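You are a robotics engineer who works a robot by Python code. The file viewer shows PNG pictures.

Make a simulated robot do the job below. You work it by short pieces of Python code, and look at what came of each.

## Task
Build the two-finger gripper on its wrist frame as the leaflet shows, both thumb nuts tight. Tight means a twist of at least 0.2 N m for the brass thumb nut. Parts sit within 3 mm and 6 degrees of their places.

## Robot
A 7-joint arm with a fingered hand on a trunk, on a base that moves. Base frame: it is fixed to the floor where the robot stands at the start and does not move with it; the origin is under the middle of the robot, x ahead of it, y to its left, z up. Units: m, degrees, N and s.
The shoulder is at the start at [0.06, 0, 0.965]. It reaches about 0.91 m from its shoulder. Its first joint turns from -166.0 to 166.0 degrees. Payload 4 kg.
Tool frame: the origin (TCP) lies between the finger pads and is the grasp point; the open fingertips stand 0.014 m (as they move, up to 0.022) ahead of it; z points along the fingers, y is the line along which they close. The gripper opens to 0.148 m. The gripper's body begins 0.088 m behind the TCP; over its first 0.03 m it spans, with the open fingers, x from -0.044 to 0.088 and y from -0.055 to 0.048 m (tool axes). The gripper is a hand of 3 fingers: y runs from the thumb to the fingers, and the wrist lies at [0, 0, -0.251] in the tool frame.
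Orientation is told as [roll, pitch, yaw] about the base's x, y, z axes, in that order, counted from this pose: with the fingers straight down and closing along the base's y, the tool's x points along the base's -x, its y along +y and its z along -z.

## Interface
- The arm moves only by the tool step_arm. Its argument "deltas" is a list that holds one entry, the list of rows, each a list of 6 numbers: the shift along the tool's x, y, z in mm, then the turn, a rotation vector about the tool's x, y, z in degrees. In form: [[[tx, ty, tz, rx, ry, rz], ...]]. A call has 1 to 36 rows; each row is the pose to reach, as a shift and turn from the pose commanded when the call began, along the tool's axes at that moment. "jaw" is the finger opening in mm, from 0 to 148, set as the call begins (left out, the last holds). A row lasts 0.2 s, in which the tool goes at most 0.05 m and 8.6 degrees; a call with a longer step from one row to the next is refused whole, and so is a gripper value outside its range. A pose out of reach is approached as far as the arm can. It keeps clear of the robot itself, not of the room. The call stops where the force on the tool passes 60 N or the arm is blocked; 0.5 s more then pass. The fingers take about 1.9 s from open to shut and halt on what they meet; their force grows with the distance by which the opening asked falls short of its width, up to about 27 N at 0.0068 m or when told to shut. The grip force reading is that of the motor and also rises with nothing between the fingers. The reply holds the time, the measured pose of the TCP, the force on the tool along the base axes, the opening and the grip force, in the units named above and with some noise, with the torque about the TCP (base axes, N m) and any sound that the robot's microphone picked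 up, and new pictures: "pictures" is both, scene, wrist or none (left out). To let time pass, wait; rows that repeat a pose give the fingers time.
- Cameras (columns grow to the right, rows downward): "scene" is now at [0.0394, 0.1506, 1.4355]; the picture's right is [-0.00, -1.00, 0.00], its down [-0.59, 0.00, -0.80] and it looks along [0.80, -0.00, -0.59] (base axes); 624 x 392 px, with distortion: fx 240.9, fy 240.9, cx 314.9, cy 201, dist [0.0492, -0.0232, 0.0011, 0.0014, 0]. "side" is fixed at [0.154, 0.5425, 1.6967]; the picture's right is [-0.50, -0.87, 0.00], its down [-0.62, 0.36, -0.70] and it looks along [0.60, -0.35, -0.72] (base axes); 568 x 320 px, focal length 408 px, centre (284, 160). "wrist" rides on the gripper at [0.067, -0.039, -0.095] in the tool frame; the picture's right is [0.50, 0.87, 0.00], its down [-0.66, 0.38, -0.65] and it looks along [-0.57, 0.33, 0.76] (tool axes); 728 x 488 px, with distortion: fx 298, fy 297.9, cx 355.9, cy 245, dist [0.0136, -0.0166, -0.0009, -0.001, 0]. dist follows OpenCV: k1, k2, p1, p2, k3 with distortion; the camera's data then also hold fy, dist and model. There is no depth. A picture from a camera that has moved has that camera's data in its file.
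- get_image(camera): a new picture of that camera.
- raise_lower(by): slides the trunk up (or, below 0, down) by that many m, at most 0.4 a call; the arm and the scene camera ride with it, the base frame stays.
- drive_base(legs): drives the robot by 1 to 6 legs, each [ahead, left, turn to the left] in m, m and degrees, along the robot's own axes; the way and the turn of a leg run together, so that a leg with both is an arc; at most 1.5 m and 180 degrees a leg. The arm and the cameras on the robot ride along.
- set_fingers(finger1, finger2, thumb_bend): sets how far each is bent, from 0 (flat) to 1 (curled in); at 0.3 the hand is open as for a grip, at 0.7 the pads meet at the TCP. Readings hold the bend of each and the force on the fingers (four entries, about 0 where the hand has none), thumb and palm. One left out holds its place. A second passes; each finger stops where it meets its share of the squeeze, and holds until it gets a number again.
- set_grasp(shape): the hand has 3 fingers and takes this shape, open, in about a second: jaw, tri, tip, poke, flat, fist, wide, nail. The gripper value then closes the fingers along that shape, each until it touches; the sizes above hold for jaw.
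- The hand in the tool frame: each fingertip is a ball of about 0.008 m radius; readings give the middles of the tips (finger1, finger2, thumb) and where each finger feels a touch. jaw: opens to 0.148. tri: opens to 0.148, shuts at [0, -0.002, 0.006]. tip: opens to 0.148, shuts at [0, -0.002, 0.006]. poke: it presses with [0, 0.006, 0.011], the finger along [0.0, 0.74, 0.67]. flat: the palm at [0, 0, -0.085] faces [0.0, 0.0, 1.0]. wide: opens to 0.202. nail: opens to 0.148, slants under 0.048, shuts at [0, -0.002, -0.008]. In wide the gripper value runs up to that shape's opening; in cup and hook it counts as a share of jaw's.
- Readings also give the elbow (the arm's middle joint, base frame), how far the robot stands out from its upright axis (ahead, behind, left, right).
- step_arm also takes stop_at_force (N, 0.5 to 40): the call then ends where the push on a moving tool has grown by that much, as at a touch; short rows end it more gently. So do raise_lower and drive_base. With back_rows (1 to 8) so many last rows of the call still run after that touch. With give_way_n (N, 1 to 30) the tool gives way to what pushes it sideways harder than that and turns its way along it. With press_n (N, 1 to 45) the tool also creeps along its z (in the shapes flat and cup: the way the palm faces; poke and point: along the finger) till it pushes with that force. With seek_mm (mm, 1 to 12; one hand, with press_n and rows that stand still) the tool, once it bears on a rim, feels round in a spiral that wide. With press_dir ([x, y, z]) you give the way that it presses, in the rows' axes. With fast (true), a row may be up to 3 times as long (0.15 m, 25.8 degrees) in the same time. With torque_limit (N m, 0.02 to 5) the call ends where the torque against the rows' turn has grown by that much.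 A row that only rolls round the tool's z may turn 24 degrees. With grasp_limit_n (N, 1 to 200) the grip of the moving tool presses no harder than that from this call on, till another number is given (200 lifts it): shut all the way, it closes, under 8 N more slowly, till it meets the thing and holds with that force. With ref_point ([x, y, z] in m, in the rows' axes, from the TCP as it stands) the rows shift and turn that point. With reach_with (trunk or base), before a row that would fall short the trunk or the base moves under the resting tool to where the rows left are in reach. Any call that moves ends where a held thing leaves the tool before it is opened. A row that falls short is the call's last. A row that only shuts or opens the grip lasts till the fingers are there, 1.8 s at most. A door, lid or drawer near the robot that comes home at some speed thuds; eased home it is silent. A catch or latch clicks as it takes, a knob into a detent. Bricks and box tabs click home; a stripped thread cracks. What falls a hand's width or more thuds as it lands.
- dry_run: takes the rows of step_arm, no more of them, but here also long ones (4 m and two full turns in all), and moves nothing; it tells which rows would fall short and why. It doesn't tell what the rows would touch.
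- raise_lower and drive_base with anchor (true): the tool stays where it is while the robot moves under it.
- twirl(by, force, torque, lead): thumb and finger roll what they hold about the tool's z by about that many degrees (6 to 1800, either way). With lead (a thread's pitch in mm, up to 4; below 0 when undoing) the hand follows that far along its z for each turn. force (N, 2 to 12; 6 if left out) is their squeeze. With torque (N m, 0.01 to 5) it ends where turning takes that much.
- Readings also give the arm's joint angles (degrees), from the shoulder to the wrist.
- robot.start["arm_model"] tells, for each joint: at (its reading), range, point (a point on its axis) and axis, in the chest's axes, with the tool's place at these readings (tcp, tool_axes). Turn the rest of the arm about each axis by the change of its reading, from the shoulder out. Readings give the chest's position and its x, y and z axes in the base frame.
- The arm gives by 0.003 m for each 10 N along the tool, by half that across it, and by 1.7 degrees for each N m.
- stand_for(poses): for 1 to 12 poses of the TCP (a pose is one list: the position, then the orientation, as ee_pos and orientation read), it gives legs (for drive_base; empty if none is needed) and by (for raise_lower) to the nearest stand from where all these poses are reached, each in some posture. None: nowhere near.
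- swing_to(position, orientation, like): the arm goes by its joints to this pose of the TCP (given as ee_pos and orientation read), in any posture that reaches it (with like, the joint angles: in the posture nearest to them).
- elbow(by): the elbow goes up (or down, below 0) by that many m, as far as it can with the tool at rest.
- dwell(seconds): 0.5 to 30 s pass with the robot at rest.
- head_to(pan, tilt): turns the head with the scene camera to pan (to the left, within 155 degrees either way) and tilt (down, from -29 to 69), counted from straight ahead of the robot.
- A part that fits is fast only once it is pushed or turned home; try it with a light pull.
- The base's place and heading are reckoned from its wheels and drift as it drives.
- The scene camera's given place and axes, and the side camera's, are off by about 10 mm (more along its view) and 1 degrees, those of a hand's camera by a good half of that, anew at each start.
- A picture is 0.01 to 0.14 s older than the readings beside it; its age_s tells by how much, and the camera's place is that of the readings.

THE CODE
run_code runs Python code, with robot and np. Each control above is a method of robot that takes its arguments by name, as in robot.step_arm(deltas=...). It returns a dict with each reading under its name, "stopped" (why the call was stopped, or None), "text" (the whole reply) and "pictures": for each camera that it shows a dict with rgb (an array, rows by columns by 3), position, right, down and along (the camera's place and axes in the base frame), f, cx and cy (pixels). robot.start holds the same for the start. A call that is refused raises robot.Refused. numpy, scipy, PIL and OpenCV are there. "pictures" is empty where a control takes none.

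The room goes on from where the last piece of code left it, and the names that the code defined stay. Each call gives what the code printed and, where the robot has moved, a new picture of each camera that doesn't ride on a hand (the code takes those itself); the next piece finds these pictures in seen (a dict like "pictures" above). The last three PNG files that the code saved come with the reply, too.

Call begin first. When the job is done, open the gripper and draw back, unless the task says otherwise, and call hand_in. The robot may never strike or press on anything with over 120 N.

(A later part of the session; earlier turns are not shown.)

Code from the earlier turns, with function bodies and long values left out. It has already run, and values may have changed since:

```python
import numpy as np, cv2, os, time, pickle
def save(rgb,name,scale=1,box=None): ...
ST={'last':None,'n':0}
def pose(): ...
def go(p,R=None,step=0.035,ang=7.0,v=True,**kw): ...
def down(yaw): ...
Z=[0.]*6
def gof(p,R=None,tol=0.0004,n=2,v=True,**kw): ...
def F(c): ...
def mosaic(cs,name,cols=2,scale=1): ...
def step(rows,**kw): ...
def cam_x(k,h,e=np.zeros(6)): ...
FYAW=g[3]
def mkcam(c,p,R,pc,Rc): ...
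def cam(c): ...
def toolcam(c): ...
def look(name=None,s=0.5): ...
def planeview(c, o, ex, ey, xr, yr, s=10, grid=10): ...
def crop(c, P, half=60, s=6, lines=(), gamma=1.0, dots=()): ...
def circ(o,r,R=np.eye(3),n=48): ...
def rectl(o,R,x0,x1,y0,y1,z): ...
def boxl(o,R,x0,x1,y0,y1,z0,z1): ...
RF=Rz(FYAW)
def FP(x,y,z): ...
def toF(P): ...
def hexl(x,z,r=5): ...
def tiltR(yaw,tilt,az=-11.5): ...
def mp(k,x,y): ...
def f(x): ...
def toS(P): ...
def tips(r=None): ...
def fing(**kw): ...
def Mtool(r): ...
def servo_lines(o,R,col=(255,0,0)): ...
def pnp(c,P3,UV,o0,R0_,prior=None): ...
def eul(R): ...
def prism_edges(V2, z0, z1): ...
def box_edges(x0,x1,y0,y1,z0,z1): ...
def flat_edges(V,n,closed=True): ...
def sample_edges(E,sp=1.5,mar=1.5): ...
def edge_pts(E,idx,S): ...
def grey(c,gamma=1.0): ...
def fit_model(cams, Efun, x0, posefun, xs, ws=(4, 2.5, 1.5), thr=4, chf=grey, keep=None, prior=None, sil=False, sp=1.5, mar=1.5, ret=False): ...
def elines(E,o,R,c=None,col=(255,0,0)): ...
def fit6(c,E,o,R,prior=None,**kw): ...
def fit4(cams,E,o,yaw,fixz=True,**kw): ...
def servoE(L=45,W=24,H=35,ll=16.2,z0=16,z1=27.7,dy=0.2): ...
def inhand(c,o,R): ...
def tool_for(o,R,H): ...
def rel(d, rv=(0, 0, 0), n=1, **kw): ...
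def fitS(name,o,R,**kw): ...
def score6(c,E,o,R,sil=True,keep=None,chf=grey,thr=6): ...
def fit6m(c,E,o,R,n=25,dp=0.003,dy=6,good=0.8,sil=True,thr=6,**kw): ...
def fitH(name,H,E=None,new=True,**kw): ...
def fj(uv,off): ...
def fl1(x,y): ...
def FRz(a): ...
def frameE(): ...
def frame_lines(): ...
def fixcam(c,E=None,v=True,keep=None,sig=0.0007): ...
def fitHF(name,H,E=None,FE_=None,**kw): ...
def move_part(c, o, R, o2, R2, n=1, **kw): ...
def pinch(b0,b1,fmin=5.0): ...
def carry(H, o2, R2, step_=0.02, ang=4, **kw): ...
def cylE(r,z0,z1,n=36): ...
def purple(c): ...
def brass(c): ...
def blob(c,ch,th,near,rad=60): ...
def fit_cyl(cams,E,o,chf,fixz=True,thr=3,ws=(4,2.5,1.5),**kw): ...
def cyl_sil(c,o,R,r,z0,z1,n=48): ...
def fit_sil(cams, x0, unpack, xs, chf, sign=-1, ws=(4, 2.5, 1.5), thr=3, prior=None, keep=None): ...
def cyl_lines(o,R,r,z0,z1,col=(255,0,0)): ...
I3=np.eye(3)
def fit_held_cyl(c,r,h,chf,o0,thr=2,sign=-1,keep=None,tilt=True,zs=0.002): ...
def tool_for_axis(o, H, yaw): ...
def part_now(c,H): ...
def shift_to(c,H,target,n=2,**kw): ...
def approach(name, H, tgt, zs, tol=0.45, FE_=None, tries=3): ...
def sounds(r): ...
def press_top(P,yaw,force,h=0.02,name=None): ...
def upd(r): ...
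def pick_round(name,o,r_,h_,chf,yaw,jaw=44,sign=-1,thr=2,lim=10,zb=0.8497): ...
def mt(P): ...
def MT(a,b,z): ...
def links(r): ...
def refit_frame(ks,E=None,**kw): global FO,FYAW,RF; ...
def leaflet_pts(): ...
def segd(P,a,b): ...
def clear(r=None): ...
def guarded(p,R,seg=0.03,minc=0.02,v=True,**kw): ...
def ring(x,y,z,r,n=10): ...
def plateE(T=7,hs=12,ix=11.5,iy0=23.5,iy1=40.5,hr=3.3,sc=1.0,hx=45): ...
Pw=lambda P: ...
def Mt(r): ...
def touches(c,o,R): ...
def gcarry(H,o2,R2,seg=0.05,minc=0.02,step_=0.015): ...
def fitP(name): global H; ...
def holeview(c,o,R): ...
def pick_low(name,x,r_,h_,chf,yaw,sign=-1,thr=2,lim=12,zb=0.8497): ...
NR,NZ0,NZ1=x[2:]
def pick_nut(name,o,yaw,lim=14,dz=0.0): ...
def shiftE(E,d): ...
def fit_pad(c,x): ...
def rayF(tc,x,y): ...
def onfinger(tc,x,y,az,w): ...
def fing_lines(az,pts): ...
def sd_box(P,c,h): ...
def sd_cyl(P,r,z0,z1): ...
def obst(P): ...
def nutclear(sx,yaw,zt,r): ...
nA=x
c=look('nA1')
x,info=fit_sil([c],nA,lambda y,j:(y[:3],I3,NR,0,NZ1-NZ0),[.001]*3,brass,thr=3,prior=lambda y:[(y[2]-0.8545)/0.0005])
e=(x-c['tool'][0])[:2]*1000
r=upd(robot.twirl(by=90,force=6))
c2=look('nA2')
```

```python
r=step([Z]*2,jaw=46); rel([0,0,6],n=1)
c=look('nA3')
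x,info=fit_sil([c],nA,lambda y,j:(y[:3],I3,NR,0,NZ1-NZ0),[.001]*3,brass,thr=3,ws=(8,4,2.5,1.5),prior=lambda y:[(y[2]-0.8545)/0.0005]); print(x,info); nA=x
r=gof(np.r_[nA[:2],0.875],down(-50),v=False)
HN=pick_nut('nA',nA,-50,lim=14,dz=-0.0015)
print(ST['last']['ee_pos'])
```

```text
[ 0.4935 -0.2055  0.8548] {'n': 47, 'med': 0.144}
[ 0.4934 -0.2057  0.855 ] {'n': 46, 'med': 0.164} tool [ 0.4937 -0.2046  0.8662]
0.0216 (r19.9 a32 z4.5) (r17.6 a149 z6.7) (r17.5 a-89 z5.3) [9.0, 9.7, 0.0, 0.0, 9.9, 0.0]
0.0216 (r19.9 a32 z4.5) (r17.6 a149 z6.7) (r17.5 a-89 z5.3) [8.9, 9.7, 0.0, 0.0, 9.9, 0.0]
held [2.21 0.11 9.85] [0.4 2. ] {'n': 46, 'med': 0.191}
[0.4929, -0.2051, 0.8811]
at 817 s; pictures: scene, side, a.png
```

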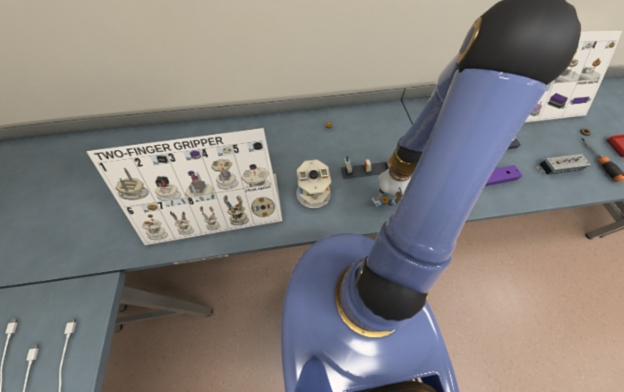

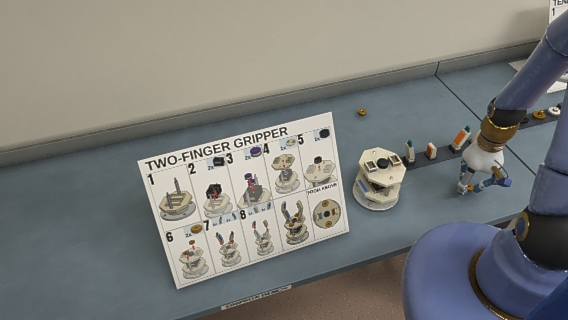

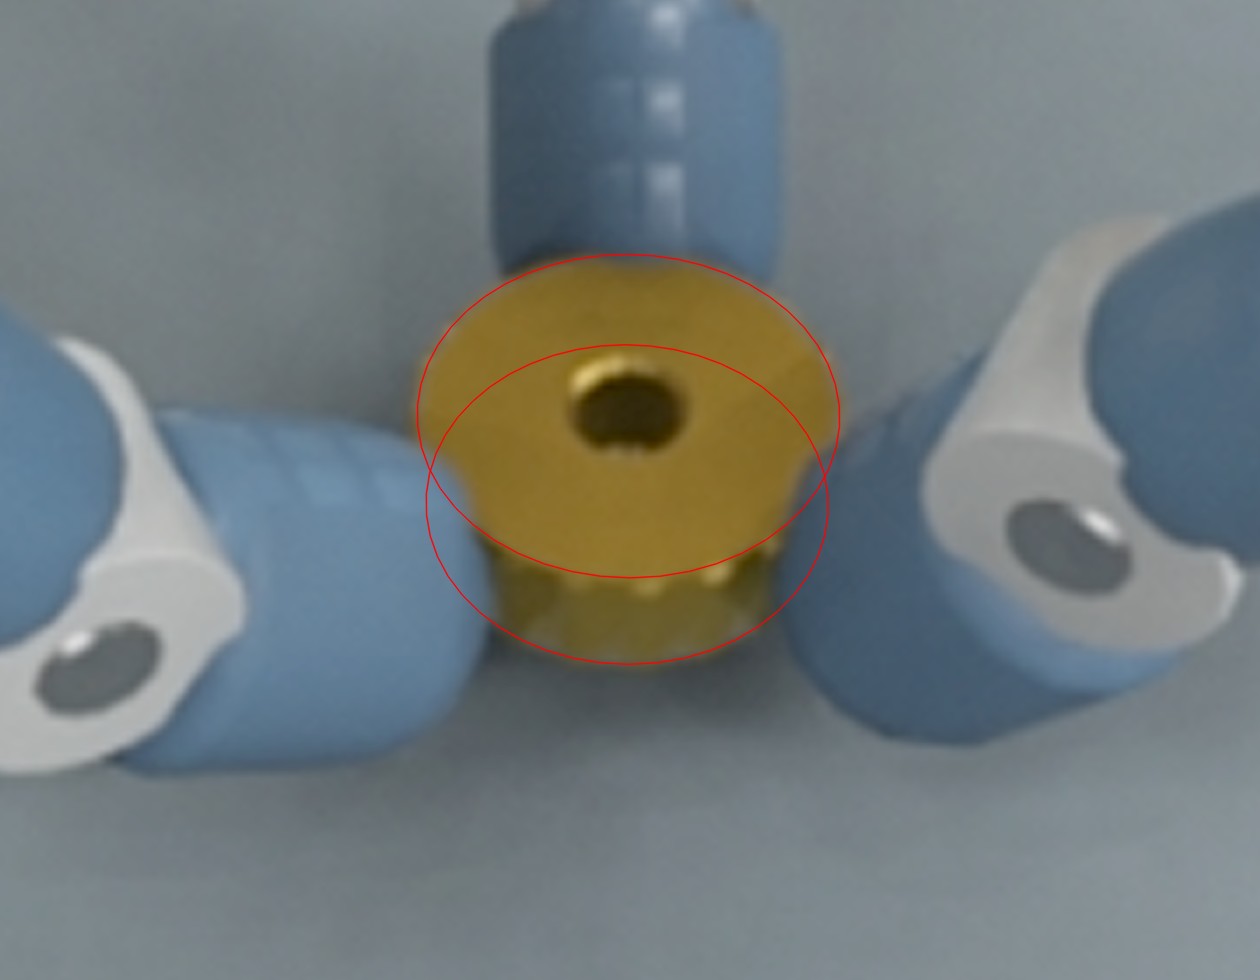

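```python
c=cam('nAc')
H,tcam=fit_held_cyl(c,NR,NZ1-NZ0,brass,np.array([0.0015,0.0005,0.011]),thr=3,zs=0.0003)
def tipcentre(r=None):
    T=np.array((r or ST['last'])['fingertips'])[:,:2]*1000
    A=2*(T[1:]-T[0]); b=(T[1:]**2).sum(1)-(T[0]**2).sum(); return np.linalg.solve(A,b)
print(tipcentre())
HN=(np.array([1.5,0.5,15.4])/1000,np.diag([1,-1,-1.]))
p,R=pose(); o,Rp=p+R@HN[0],R@HN[1]
gcarry(HN,np.r_[o[:2],FP(0,0,110)[2]],Rp)
Rn=down(20)@HN[1]
gcarry(HN,FP(45,0,110),Rn)
c=fixcam(look('nA4')); save(F(c),'b.png')
L=[]
for sx in (-45,45): L=L+cyl_lines(FP(sx,0,62.6),RF,3.0,0,4.6)
mosaic([crop(c,FP(45,0,65),(30,30),12,L,1.6)[0],crop(c,FP(45,0,65),(30,30),12,[],1.6)[0]],'a.png')
```

```text
held [ 1.35  0.63 10.96] [ 0.1 -0.2] {'n': 47, 'med': 0.194}
[1.3044 0.8394]
   [ 0.526 -0.107  1.023] clear 0.3 g0 [37.4, 7.8, 9.4, 128.7, -1.6, 43.9, -77.5] [9.1, 9.7, 0.0, 0.0, 9.8, 0.0]
   [0.645 0.118 1.023] clear 0.067 g1 [14.7, 22.4, 29.0, 110.9, -13.9, 50.3, -99.4] [8.3, 9.4, 0.0, 0.0, 9.5, 0.0]
  fixcam [-0.05  1.26 -0.25] 236 0.255
at 829 s; pictures: scene, side, b.png, a.png
```

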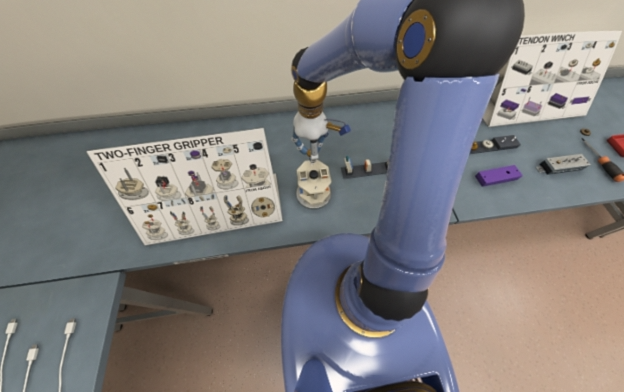

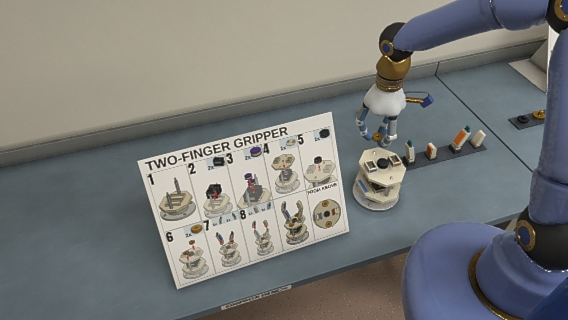

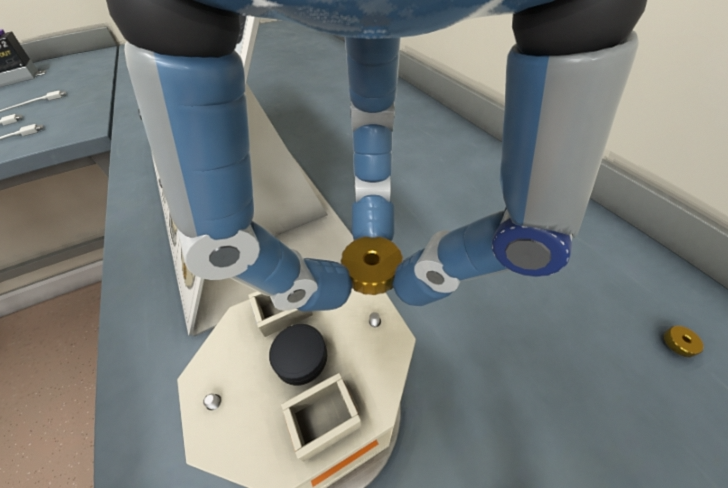

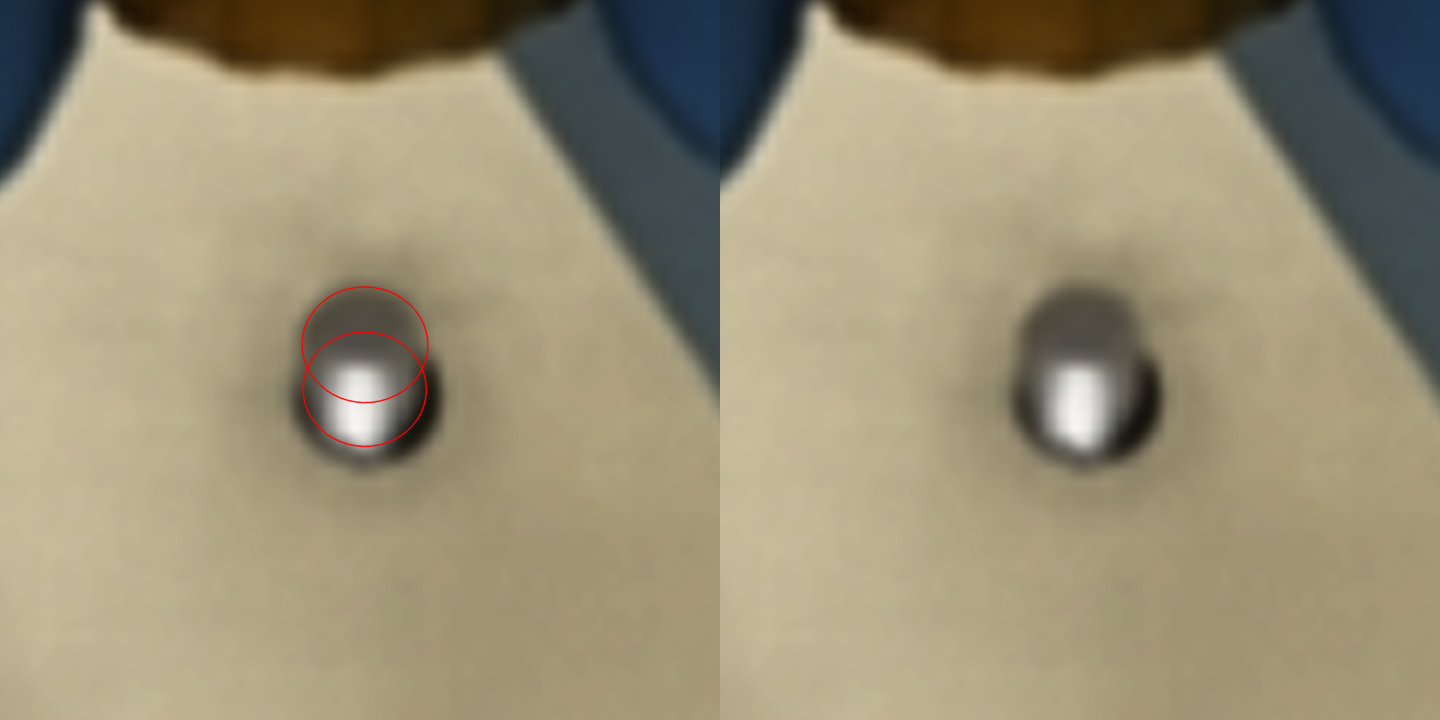

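```python
HN=(np.array([1.35,0.65,15.45])/1000,np.diag([1,-1,-1.]))
c=approach('nA5',HN,(45,0),[85,71.5])
print(ST['last']['orientation'])
r=rel([0,0,-9],n=9,stop_at_force=2.5); print(r['stopped'],r['finger forces'],tips())
r=step([Z]*5,press_n=3)
c=fixcam(look('nA6')); print(toF(part_now(c,HN)[0]).round(2),ST['last']['mean force'])
H,tcam=fit_held_cyl(c,NR,NZ1-NZ0,brass,np.array([0.0015,0.0005,0.011]),thr=3,zs=0.0003)
save(crop(tcam,H[0],(110,85),6,cyl_lines(*H,NR,0,NZ1-NZ0),0.8)[0],'a.png')
```

```text
at [ 43.57   0.53 109.1 ] [0.18, 0.41, -0.28]
  at [45.65  0.96 85.24] [-0.2, 0.06, -0.71]
  at [45.71 -0.48 72.02] [0.02, 0.42, -0.64]
  at [45.05  0.04 70.69] [0.08, 0.09, -0.43]
[0.1, 0.1, 20.0]
   >> 836.4 ['stopped in row 6: the force on the tool changed by as much as was aske'] []
stopped in row 6: the force on the tool changed by as much as was asked; the commanded pose now lies on the row's line, as far along as the tool got [9.9, 10.8, 0.0, 0.0, 10.9, 0.1] (r19.6 a31 z5.6) (r17.7 a149 z6.6) (r17.5 a-89 z5.3)
  fixcam [-0.22  0.73  0.44] 177 0.25
[44.88  0.1  66.5 ] [0.25, 0.59, 2.12]
held [ 0.76  0.98 10.94] [-0.1 -0.8] {'n': 47, 'med': 0.209}
at 838 s; pictures: scene, side, a.png
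```

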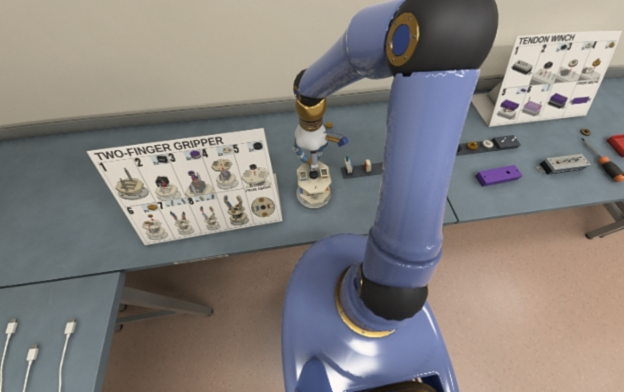

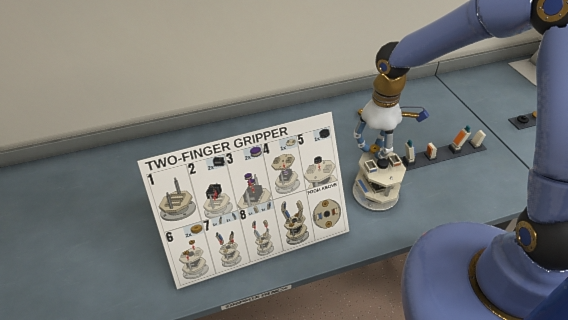

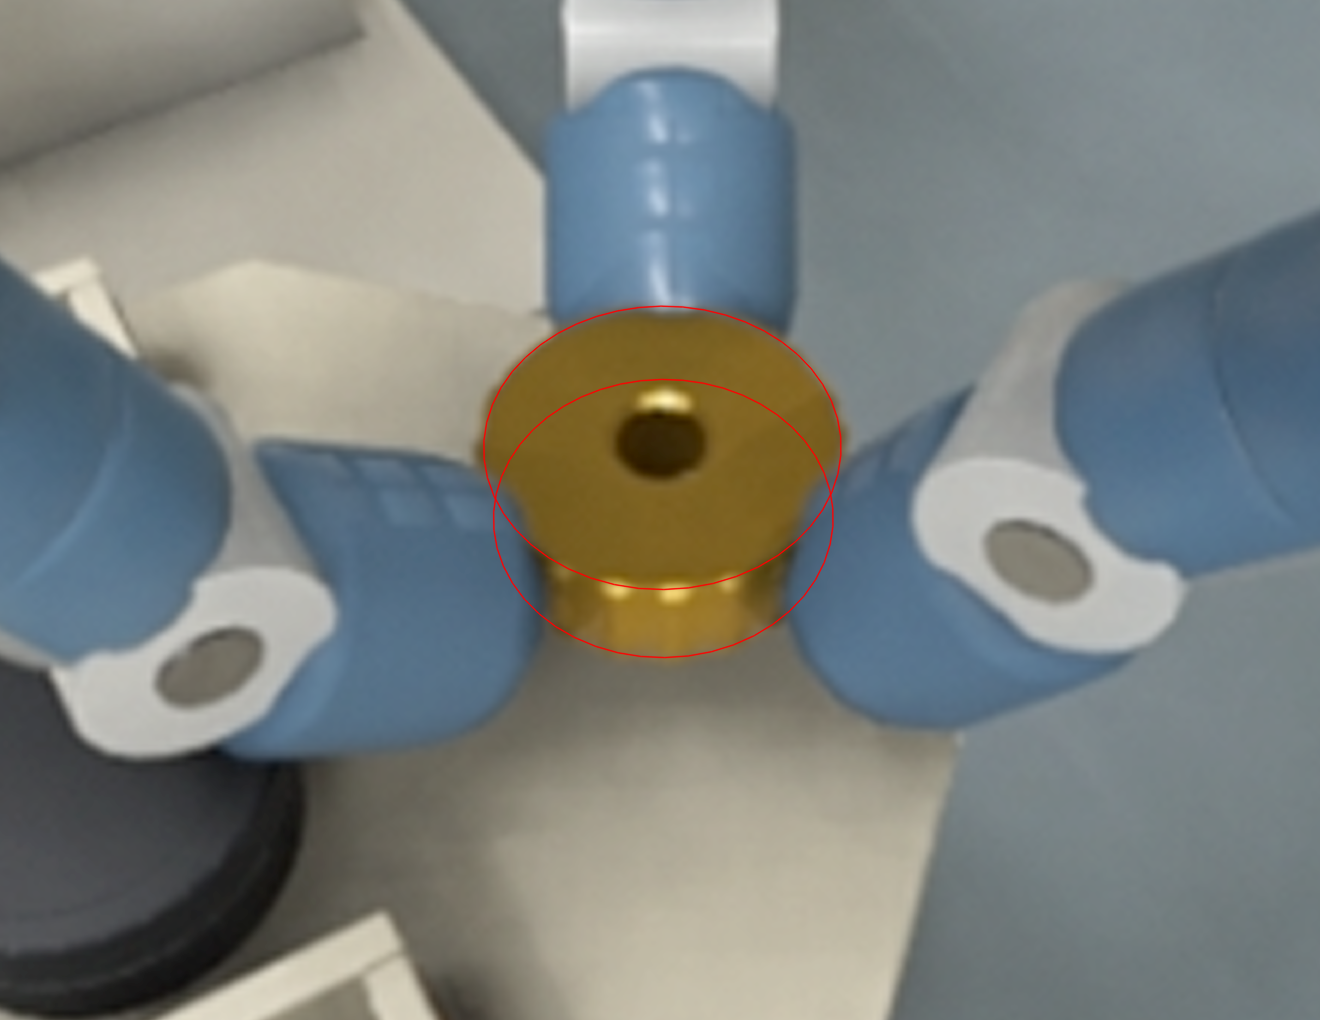

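```python
print({k:v for k,v in ST['last'].items() if 'touch' in k})
def turn(deg,ref,n=None,per=6,**kw):
    n=n or int(np.ceil(abs(deg)/per))
    rows=[[0,0,0,0,0,deg*i/n] for i in range(1,n+1)]
    return step(rows,ref_point=[float(ref[0]),float(ref[1]),0.0],**kw)
def nst(name,H):
    c=fixcam(look(name),v=False); r=ST['last']; print('  nut',toF(part_now(c,H)[0]).round(2),'ori',r['orientation'],'F',r['mean force'],'M',r['moment'],'ff',r['finger forces'],'clear',np.round(clear()[0],3)); return c
HN=(np.array([1.0,0.8,15.45])/1000,np.diag([1,-1,-1.]))
r=turn(40,HN[0],press_n=3,torque_limit=0.15); print(r['stopped'],r['moment']); c=nst('nA7',HN)
r=turn(40,HN[0],press_n=3,torque_limit=0.15); print(r['stopped'],r['moment']); c=nst('nA8',HN)
H,tcam=fit_held_cyl(c,NR,NZ1-NZ0,brass,np.array([0.0015,0.0005,0.011]),thr=3,zs=0.0003)
save(crop(tcam,H[0],(110,85),6,cyl_lines(*H,NR,0,NZ1-NZ0),0.8)[0],'a.png')
```

```text
{'touch': [[0.0115, 0.0074, 0.0046], [-0.0115, 0.0069, 0.0053], [0.0003, -0.0114, 0.0052]]}
None [0.04, 0.0, 0.04]
  nut [45.54 -0.17 66.75] ori [-0.1, -0.2, -19.6] F [0.55, 2.41, 1.56] M [0.02, -0.04, 0.03] ff [13.4, 14.0, 0.0, 0.0, 12.4, 0.0] clear 0.074
None [0.04, 0.03, 0.04]
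  nut [45.14 -0.2  66.48] ori [0.0, -0.2, -59.4] F [0.84, 2.26, 0.84] M [-0.04, -0.04, -0.02] ff [13.5, 13.4, 0.1, 0.0, 12.0, 0.0] clear 0.058
held [1.83 0.72 9.98] [0.5 0.4] {'n': 48, 'med': 0.172}
at 843 s; pictures: scene, side, a.png
```

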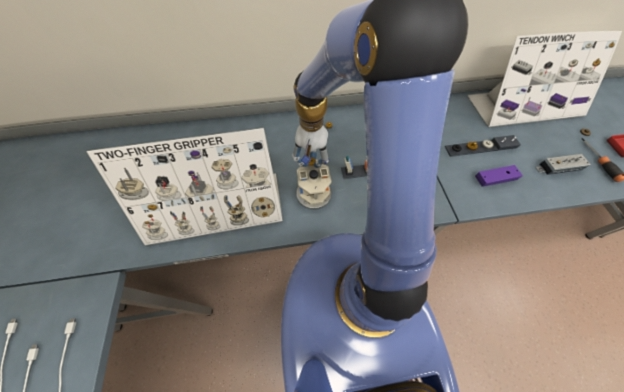

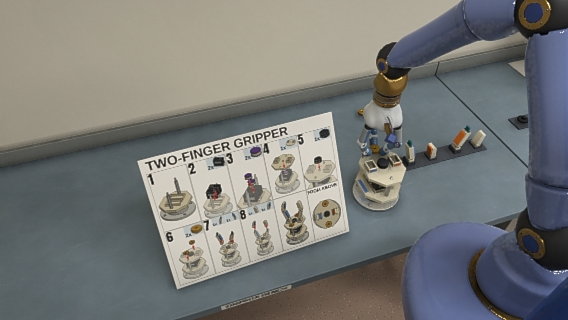

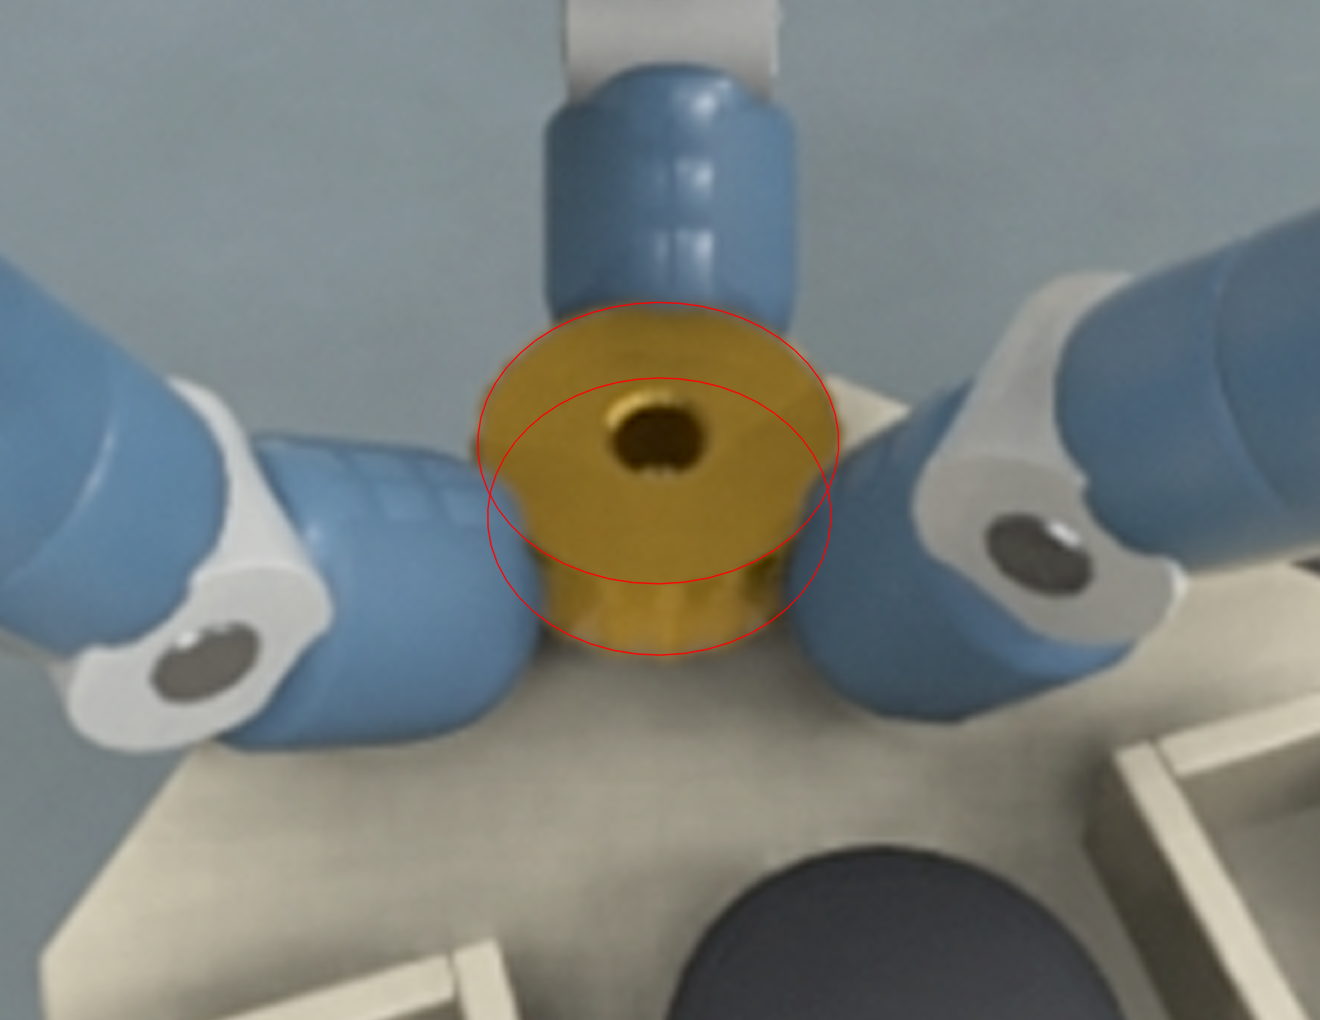

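```python
r=turn(20,HN[0],press_n=3,torque_limit=0.15); print(r['stopped'],r['moment']); c=nst('nA9',HN)
r=rel([0,0,2.5],n=5,stop_at_force=3); print(r['stopped'],r['ft_force']); c=nst('nA10',HN)
```

```text
None [-0.04, 0.0, 0.0]
  nut [44.76 -0.17 66.06] ori [-0.1, -0.1, -79.6] F [1.46, 0.09, 2.48] M [0.02, 0.01, 0.05] ff [13.4, 14.4, 0.1, 0.1, 12.3, 0.0] clear 0.064
None [0.5, 1.8, -1.4]
  nut [44.77 -0.57 66.78] ori [-0.1, -0.3, -79.9] F [1.21, 2.14, -1.23] M [-0.01, -0.05, 0.02] ff [13.3, 13.3, 0.0, 0.1, 11.1, 0.1] clear 0.065
at 847 s; pictures: scene, side
```

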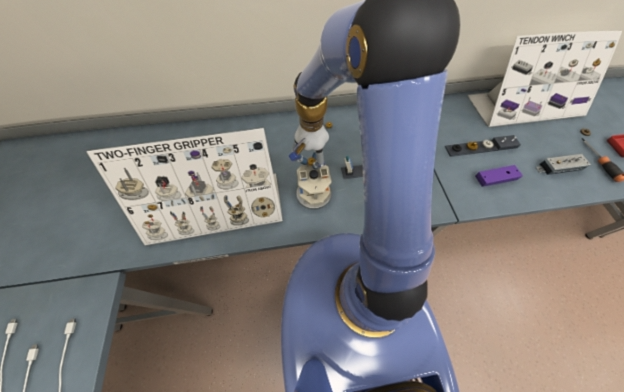

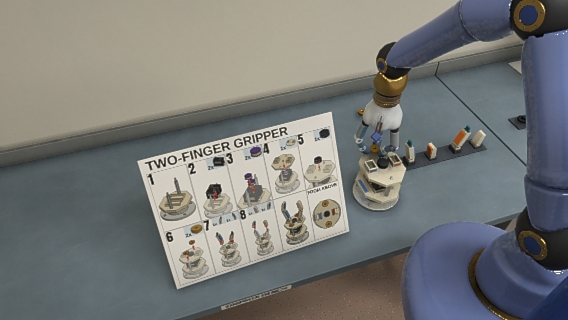

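```python
r=rel([0,0,1.5],n=4,stop_at_force=3); print(r['stopped'],r['ft_force']); c=nst('nA11',HN)
r=step([Z]*5,press_n=1.5); c=nst('nA12',HN)
```

```text
>> 847.6 ['stopped in row 3: the force on the tool changed by as much as was aske'] []
stopped in row 3: the force on the tool changed by as much as was asked; the commanded pose now lies on the row's line, as far along as the tool got [-0.2, 1.1, -0.1]
  nut [45.27 -0.19 66.68] ori [-0.1, -0.3, -79.9] F [0.21, -0.18, -0.72] M [-0.02, -0.02, 0.02] ff [9.2, 9.9, 0.1, 0.0, 9.2, 0.0] clear 0.065
  nut [44.78 -0.21 66.12] ori [-0.1, -0.3, -80.0] F [1.6, -1.08, 1.76] M [0.02, 0.03, 0.0] ff [12.9, 14.5, 0.0, 0.0, 12.2, 0.1] clear 0.064
at 850 s; pictures: scene, side
```

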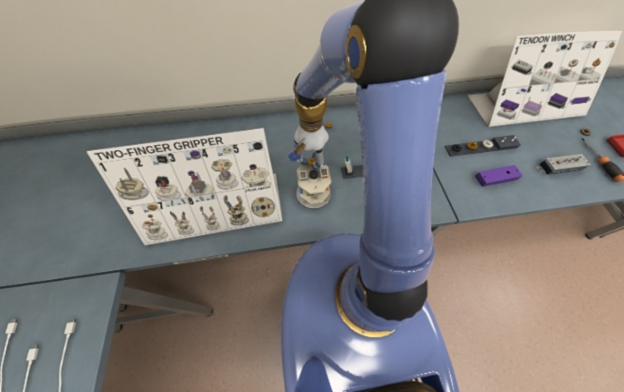

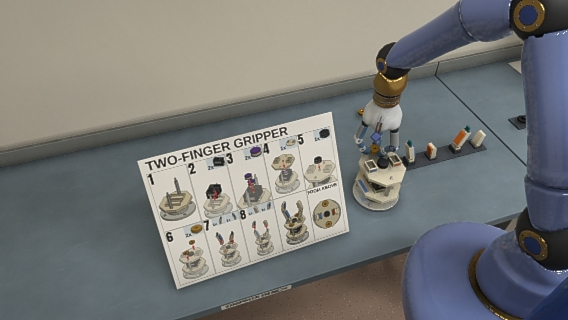

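```python
def nutz(c,sx,z0):
    P0=FP(sx,0,z0+NZ0)
    x,info=fit_sil([c],P0,lambda y,j:(y[:3],I3,NR,0,NZ1-NZ0),[.001]*3,brass,thr=3,prior=lambda y:(y[:2]-P0[:2])/0.0002)
    return toF(x)-[0,0,NZ0],info
def stroke(sx,y0,y1,zn,tl=0.12,lim=14,press=2,per=6,h=14.6):
    r=step([Z]*3,jaw=31)
    yaw=pose()[1]; ycur=ST['last']['orientation'][2]
    n=max(3,int(np.ceil(abs(y0-ycur)/12)))
    r=step([[0,0,0,0,0,(ycur-y0)*i/n] for i in range(1,n+1)],ref_point=[0.001,0.0008,0.0])
    c=fixcam(look('st'),v=False); o,info=nutz(c,sx,zn); 
    if abs(o[2]-zn)<1.5: zn=0.5*(zn+o[2])
    pt,Rt=c['tool']; e=(FP(sx,0,zn+h)-Rt@np.array([0.0008,0.0004,0])-pt)*1000
    if np.linalg.norm(e)>3.5: print('ERR',e); raise RuntimeError('off')
    if np.linalg.norm(e)>0.9: rel(e,n=2)
    r=step([Z]*4,jaw=0,grasp_limit_n=lim); f0=r['mean force']; tc_=tipcentre(r); w=r['grip_width']
    r=turn(y0-y1,tc_/1000,per=per,press_n=press,torque_limit=tl)
    print('nut',o.round(2),'e',e.round(1),'w',w,'tc',tc_.round(1),'F0',f0,'| yaw',r['orientation'][2],'M',r['moment'],'F',r['ft_force'],r['finger forces'],(r['stopped'] or '')[:60])
    return r,zn-(y0-r['orientation'][2])/360
zn=66.3
for i in range(4):
    r,zn=stroke(45,-30,-80,zn)
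    if r['stopped']: break
c=cam('st'); save(F(c),'b.png')
```

```text
nut [44.61  0.04 67.33] e [ 0.2  0.3 -0.1] w 0.0216 tc [0.1 0.4] F0 [-0.06, -0.28, 0.06] | yaw -79.8 M [-0.02, -0.05, 0.0] F [-1.3, -0.1, 2.2] [14.4, 13.7, 0.1, 0.0, 12.9, 0.1] 
nut [44.47  0.07 67.39] e [-0.9  0.1  2.3] w 0.023 tc [0.9 1. ] F0 [0.05, 0.18, 0.14] | yaw -80.0 M [-0.01, -0.02, -0.01] F [0.2, -0.5, 1.2] [12.5, 13.2, 0.0, 0.1, 11.5, 0.1] 
nut [44.35  0.04 67.38] e [ 0.3 -0.7  2. ] w 0.0223 tc [1.8 0.3] F0 [-0.19, -0.04, 0.14] | yaw -80.1 M [-0.03, 0.02, 0.02] F [0.1, 0.7, 0.2] [11.0, 10.3, 0.1, 0.0, 10.8, 0.1] 
nut [44.55  0.1  66.96] e [-0.8  0.6  0.9] w 0.0229 tc [0.1 0.9] F0 [-0.33, -0.27, 0.09] | yaw -80.2 M [-0.01, 0.01, 0.05] F [0.0, 0.4, 1.2] [12.5, 12.9, 0.0, 0.0, 12.0, 0.0]
at 882 s; pictures: scene, side, b.png
```

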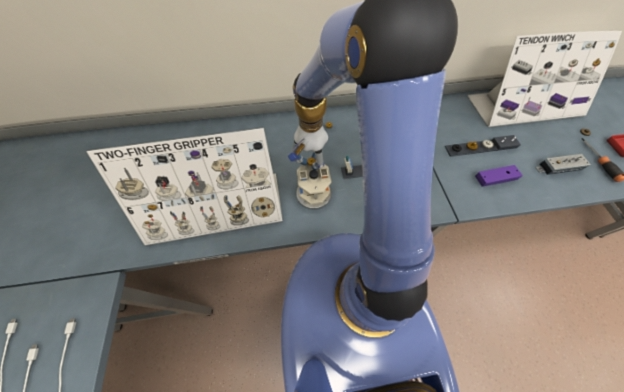

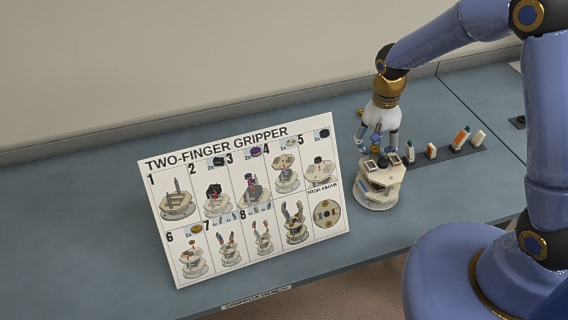

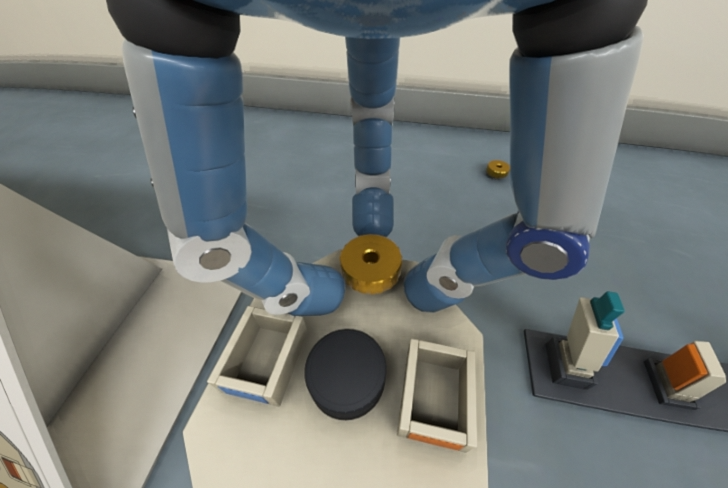

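```python
for i in range(10):
    r,zn=stroke(45,-31,-80,zn)
    if r['stopped']: break
c=cam('st'); save(F(c),'b.png')
```

```text
nut [44.63  0.21 66.85] e [-0.3 -0.8  2.3] w 0.0232 tc [0.6 0.9] F0 [-0.11, 0.19, 0.04] | yaw -80.4 M [0.01, -0.04, 0.02] F [-0.9, 0.7, 2.2] [10.4, 9.3, 0.0, 0.0, 9.2, 0.1] 
nut [44.55  0.15 66.74] e [-0.8 -0.5  2.3] w 0.024 tc [0.9 0.4] F0 [-0.17, -0.24, 0.18] | yaw -80.0 M [0.01, -0.05, -0.03] F [0.1, -0.7, 3.6] [13.1, 13.0, 0.1, 0.0, 11.1, 0.0] 
nut [44.93  0.18 66.29] e [ 0.6 -0.   1.7] w 0.02 tc [0.7 0.5] F0 [-0.53, 0.0, 0.27] | yaw -80.0 M [0.01, -0.01, 0.01] F [0.6, 0.1, 0.1] [9.7, 9.4, 0.0, 0.0, 10.1, 0.1] 
nut [44.67  0.11 66.39] e [0.2 0.4 0.7] w 0.0233 tc [0.6 0.3] F0 [-0.12, 0.37, 0.18] | yaw -80.1 M [0.0, 0.01, 0.02] F [-0.1, 0.6, -0.3] [13.0, 11.4, 0.1, 0.0, 12.6, 0.1] 
nut [44.94  0.17 66.09] e [-1.1  0.7  2.4] w 0.0244 tc [1.2 1.2] F0 [-0.05, 0.31, 0.15] | yaw -79.9 M [0.01, -0.06, 0.04] F [2.5, -0.4, 1.6] [12.6, 13.7, 0.0, 0.0, 10.6, 0.0] 
nut [44.68  0.16 66.14] e [1.1 0.  2.7] w 0.0225 tc [0.7 1. ] F0 [-0.02, 0.09, 0.11] | yaw -80.2 M [0.0, 0.03, -0.01] F [-1.7, -0.2, 1.2] [10.9, 10.1, 0.1, 0.0, 11.0, 0.0] 
nut [44.97  0.1  66.  ] e [0.1 0.2 2.6] w 0.024 tc [1.6 0.4] F0 [0.01, -0.07, 0.29] | yaw -80.2 M [-0.02, -0.02, -0.02] F [1.5, 1.4, 1.7] [13.3, 12.0, 0.0, 0.0, 10.9, 0.1] 
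nut [44.96  0.13 66.  ] e [-0.2  0.5  2.2] w 0.0201 tc [-0.2  0.2] F0 [-0.4, 0.35, -0.11] | yaw -79.9 M [0.01, -0.01, 0.03] F [-0.7, 1.0, 2.7] [11.7, 10.6, 0.0, 0.0, 11.4, 0.0] 
nut [44.96  0.19 65.8 ] e [-1.9  1.1  1.5] w 0.0217 tc [0.2 0.5] F0 [-0.13, -0.65, -0.03] | yaw -80.2 M [-0.04, 0.01, 0.02] F [-0.6, -0.4, 1.5] [12.2, 12.9, 0.1, 0.1, 13.3, 0.0] 
nut [44.94  0.19 65.41] e [ 0.3 -0.8  1.5] w 0.0218 tc [1.8 1.5] F0 [0.29, -0.1, 0.17] | yaw -79.9 M [-0.01, 0.02, 0.01] F [-0.4, -0.4, 1.4] [9.8, 9.3, 0.1, 0.1, 10.0, 0.1]
at 962 s; pictures: scene, side, b.png
```

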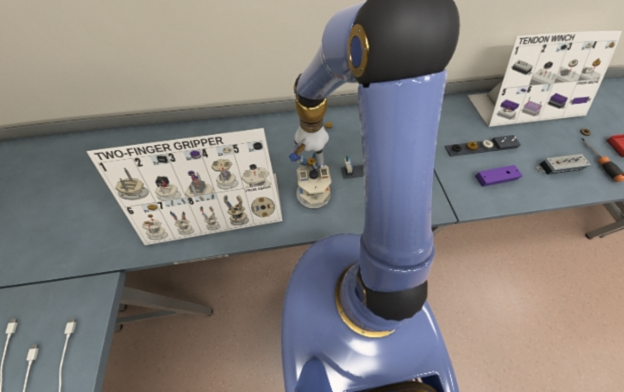

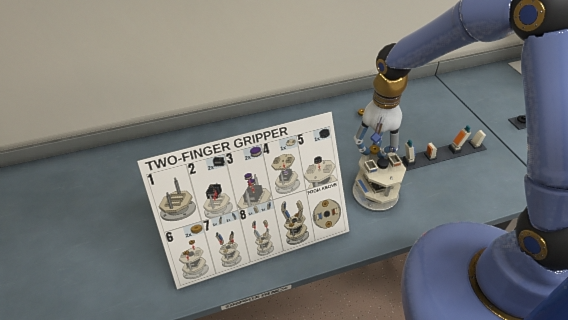

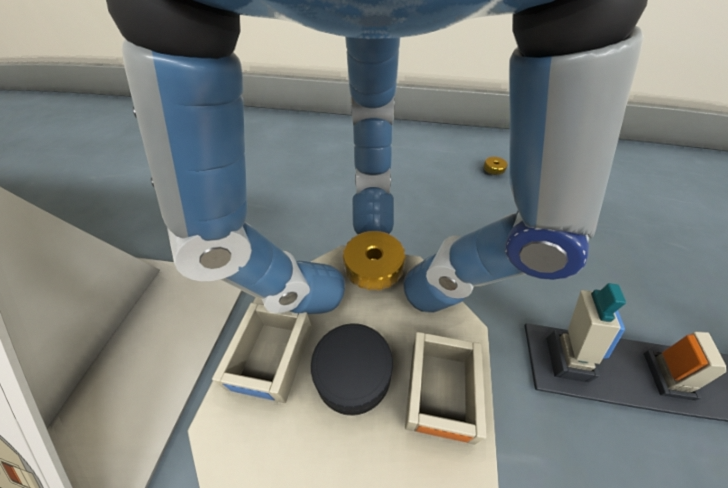

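```python
def stroke(sx,y0,y1,zn,tl=0.12,lim=14,press=1.5,per=6,h=14.6,up=1.5):
    r=step([Z,[0,0,-up/2,0,0,0],[0,0,-up,0,0,0]],jaw=31)
    ycur=ST['last']['orientation'][2]
    n=max(3,int(np.ceil(abs(y0-ycur)/12)))
    r=step([[0,0,0,0,0,(ycur-y0)*i/n] for i in range(1,n+1)],ref_point=[0.001,0.0008,0.0])
    c=fixcam(look('st'),v=False); o,info=nutz(c,sx,zn); fo=ST['last']['finger forces']
    if abs(o[2]-zn)<1.5: zn=0.5*(zn+o[2])
    pt,Rt=c['tool']; e=(FP(sx,0,zn+h)-Rt@np.array([0.0008,0.0004,0])-pt)*1000
    if np.linalg.norm(e)>4: print('ERR',e); raise RuntimeError('off')
    if np.linalg.norm(e)>0.9: rel(e,n=2)
    r=step([Z]*4,jaw=0,grasp_limit_n=lim); f0=r['mean force']; tc_=tipcentre(r); w=r['grip_width']
    r=turn(y0-y1,tc_/1000,per=per,press_n=press,torque_limit=tl)
    print('nut',o.round(2),'e',e.round(1),'open f',max(fo),'w',w,'| yaw',r['orientation'][2],'M',r['moment'],'F',r['ft_force'],r['finger forces'],(r['stopped'] or '')[:90])
    return r,zn-(y0-r['orientation'][2])/360
for i in range(14):
    r,zn=stroke(45,-34,-79,zn)
    if r['stopped']: break
c=cam('st'); save(F(c),'b.png')
```

```text
nut [44.96  0.11 65.26] e [0.4 0.4 0.1] open f 0.1 w 0.0232 | yaw -79.1 M [-0.02, 0.06, -0.01] F [-0.7, 0.2, 0.6] [8.9, 8.4, 0.1, 0.0, 8.4, 0.0] 
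nut [44.97  0.16 65.44] e [-0.7 -0.1  0.6] open f 0.1 w 0.0227 | yaw -79.3 M [0.0, 0.01, 0.01] F [0.5, 0.2, 2.9] [9.6, 8.8, 0.1, 0.0, 9.1, 0.0] 
nut [44.98  0.08 65.26] e [-0.   1.2 -1. ] open f 0.1 w 0.0241 | yaw -78.9 M [0.02, 0.04, 0.02] F [-0.2, -1.0, 1.3] [12.3, 12.0, 0.0, 0.1, 12.1, 0.0] 
nut [44.7   0.15 65.13] e [-0.8 -0.3  0.5] open f 0.1 w 0.0247 | yaw -78.9 M [-0.02, 0.01, 0.03] F [-1.0, 0.0, 1.1] [11.8, 11.7, 0.0, 0.1, 11.9, 0.1] 
nut [44.68  0.16 65.11] e [-0.2 -0.9  0.2] open f 0.1 w 0.0237 | yaw -79.2 M [0.03, -0.03, 0.01] F [-0.8, 0.3, 1.3] [13.1, 13.2, 0.1, 0.0, 11.6, 0.0] 
nut [44.93  0.15 64.65] e [-0.2  1.2 -0.1] open f 0.1 w 0.0217 | yaw -78.6 M [-0.01, 0.05, 0.03] F [-0.7, -2.1, 3.5] [13.1, 12.8, 0.0, 0.1, 16.8, 0.1] 
nut [44.95  0.12 64.78] e [ 0.2 -1.   0.1] open f 0.1 w 0.0214 | yaw -79.1 M [0.03, 0.01, 0.01] F [-1.0, 0.1, 1.2] [14.8, 12.3, 0.1, 0.0, 13.7, 0.0] 
nut [45.02 -0.13 64.63] e [-1.6  0.3  0.5] open f 0.1 w 0.0242 | yaw -79.4 M [0.0, 0.04, 0.04] F [1.0, -0.2, 2.9] [10.6, 9.8, 0.0, 0.1, 10.6, 0.1] 
nut [45.04 -0.15 64.46] e [-0.4  0.3 -0.5] open f 0.1 w 0.0227 | yaw -79.1 M [0.0, 0.02, 0.02] F [-0.7, 0.5, 0.8] [9.5, 8.3, 0.0, 0.1, 9.3, 0.1] 
nut [45.   -0.08 64.29] e [-0.1  0.7 -0.3] open f 0.2 w 0.0211 | yaw -78.8 M [0.02, -0.01, 0.03] F [-0.2, 0.4, 3.4] [13.1, 12.4, 0.0, 0.0, 10.4, 0.0] 
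nut [45.   -0.05 64.19] e [-0.7  0.1 -0.4] open f 0.1 w 0.0209 | yaw -79.1 M [-0.02, 0.05, 0.04] F [-0.9, -2.6, 1.1] [11.8, 12.7, 0.0, 0.0, 15.5, 0.0] 
nut [45.34 -0.11 64.35] e [-2.   0.3 -0.5] open f 0.1 w 0.0233 | yaw -79.2 M [-0.09, -0.08, 0.13] F [0.3, 0.6, 4.1] [10.9, 14.5, 0.0, 0.1, 15.7, 0.0] 
nut [45.01 -0.   64.2 ] e [-1.3 -1.2  0.1] open f 0.2 w 0.023 | yaw -79.1 M [0.01, -0.05, 0.02] F [1.1, -1.3, 1.0] [10.6, 11.9, 0.0, 0.0, 9.2, 0.0] 
nut [45.03 -0.11 64.01] e [-0.7  0.5 -0.3] open f 0.2 w 0.0205 | yaw -79.0 M [0.04, 0.03, 0.04] F [-0.2, 0.0, 2.9] [15.0, 13.2, 0.0, 0.0, 16.2, 0.0]
at 1064 s; pictures: scene, side, b.png
```

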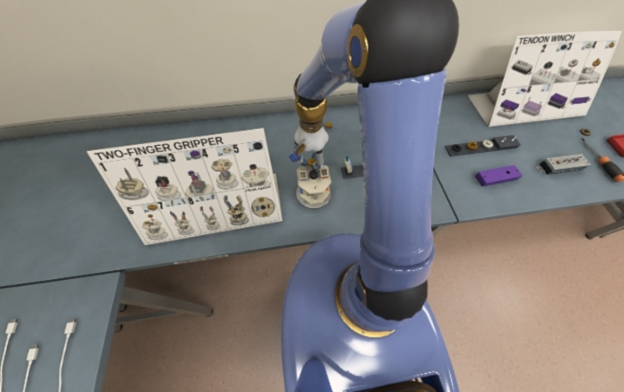

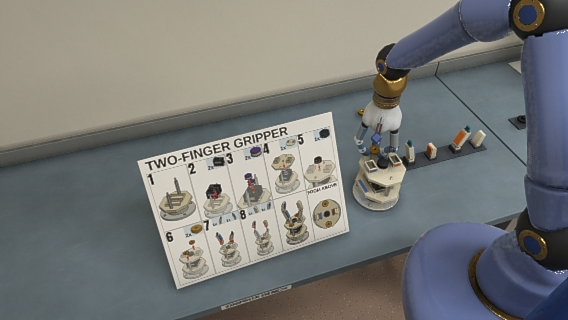

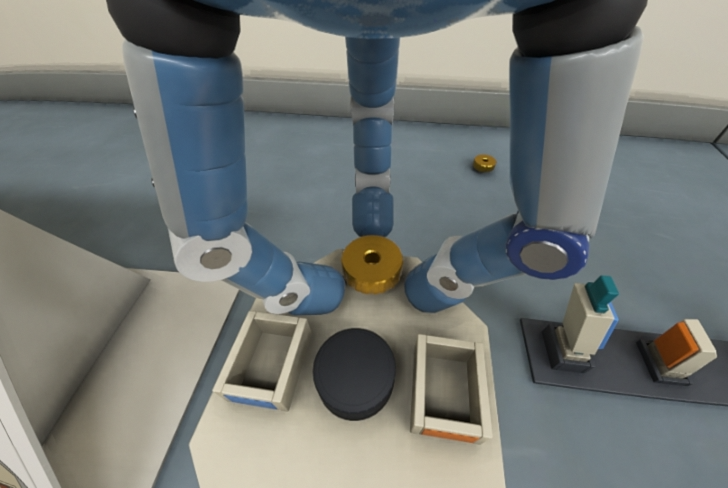

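```python
for i in range(14):
    r,zn=stroke(45,-34,-72,zn,per=4,h=15.4)
    if r['stopped']: break
c=cam('st'); save(F(c),'b.png')
```

```text
>> 1066.4 ['stopped in row 3: the held thing left the tool; the commanded pose is '] []
nut [44.95  0.2  63.86] e [-0.1 -0.1  0.6] open f 0.0 w 0.0222 | yaw -106.5 M [-0.01, 0.04, 0.04] F [-0.1, -1.4, 2.9] [9.4, 12.6, 0.1, 0.1, 11.5, 0.0] 
nut [45.02  0.01 64.01] e [-0.5  0.2  0.5] open f 0.6 w 0.0221 | yaw -71.9 M [0.02, 0.02, 0.06] F [0.3, 0.3, 0.5] [14.5, 12.3, 0.0, 0.1, 12.5, 0.1] 
   >> 1088.4 ['stopped in row 10: the torque grew by the amount asked; the commanded '] []
nut [45.02 -0.05 63.75] e [-1.4 -0.3  0.1] open f 0.1 w 0.0224 | yaw -70.2 M [-0.05, 0.04, 0.1] F [0.5, 0.0, 1.3] [12.6, 13.6, 0.0, 0.1, 14.8, 0.0] stopped in row 10: the torque grew by the amount asked; the commanded pose is now the meas
at 1088 s; pictures: scene, side, b.png
```

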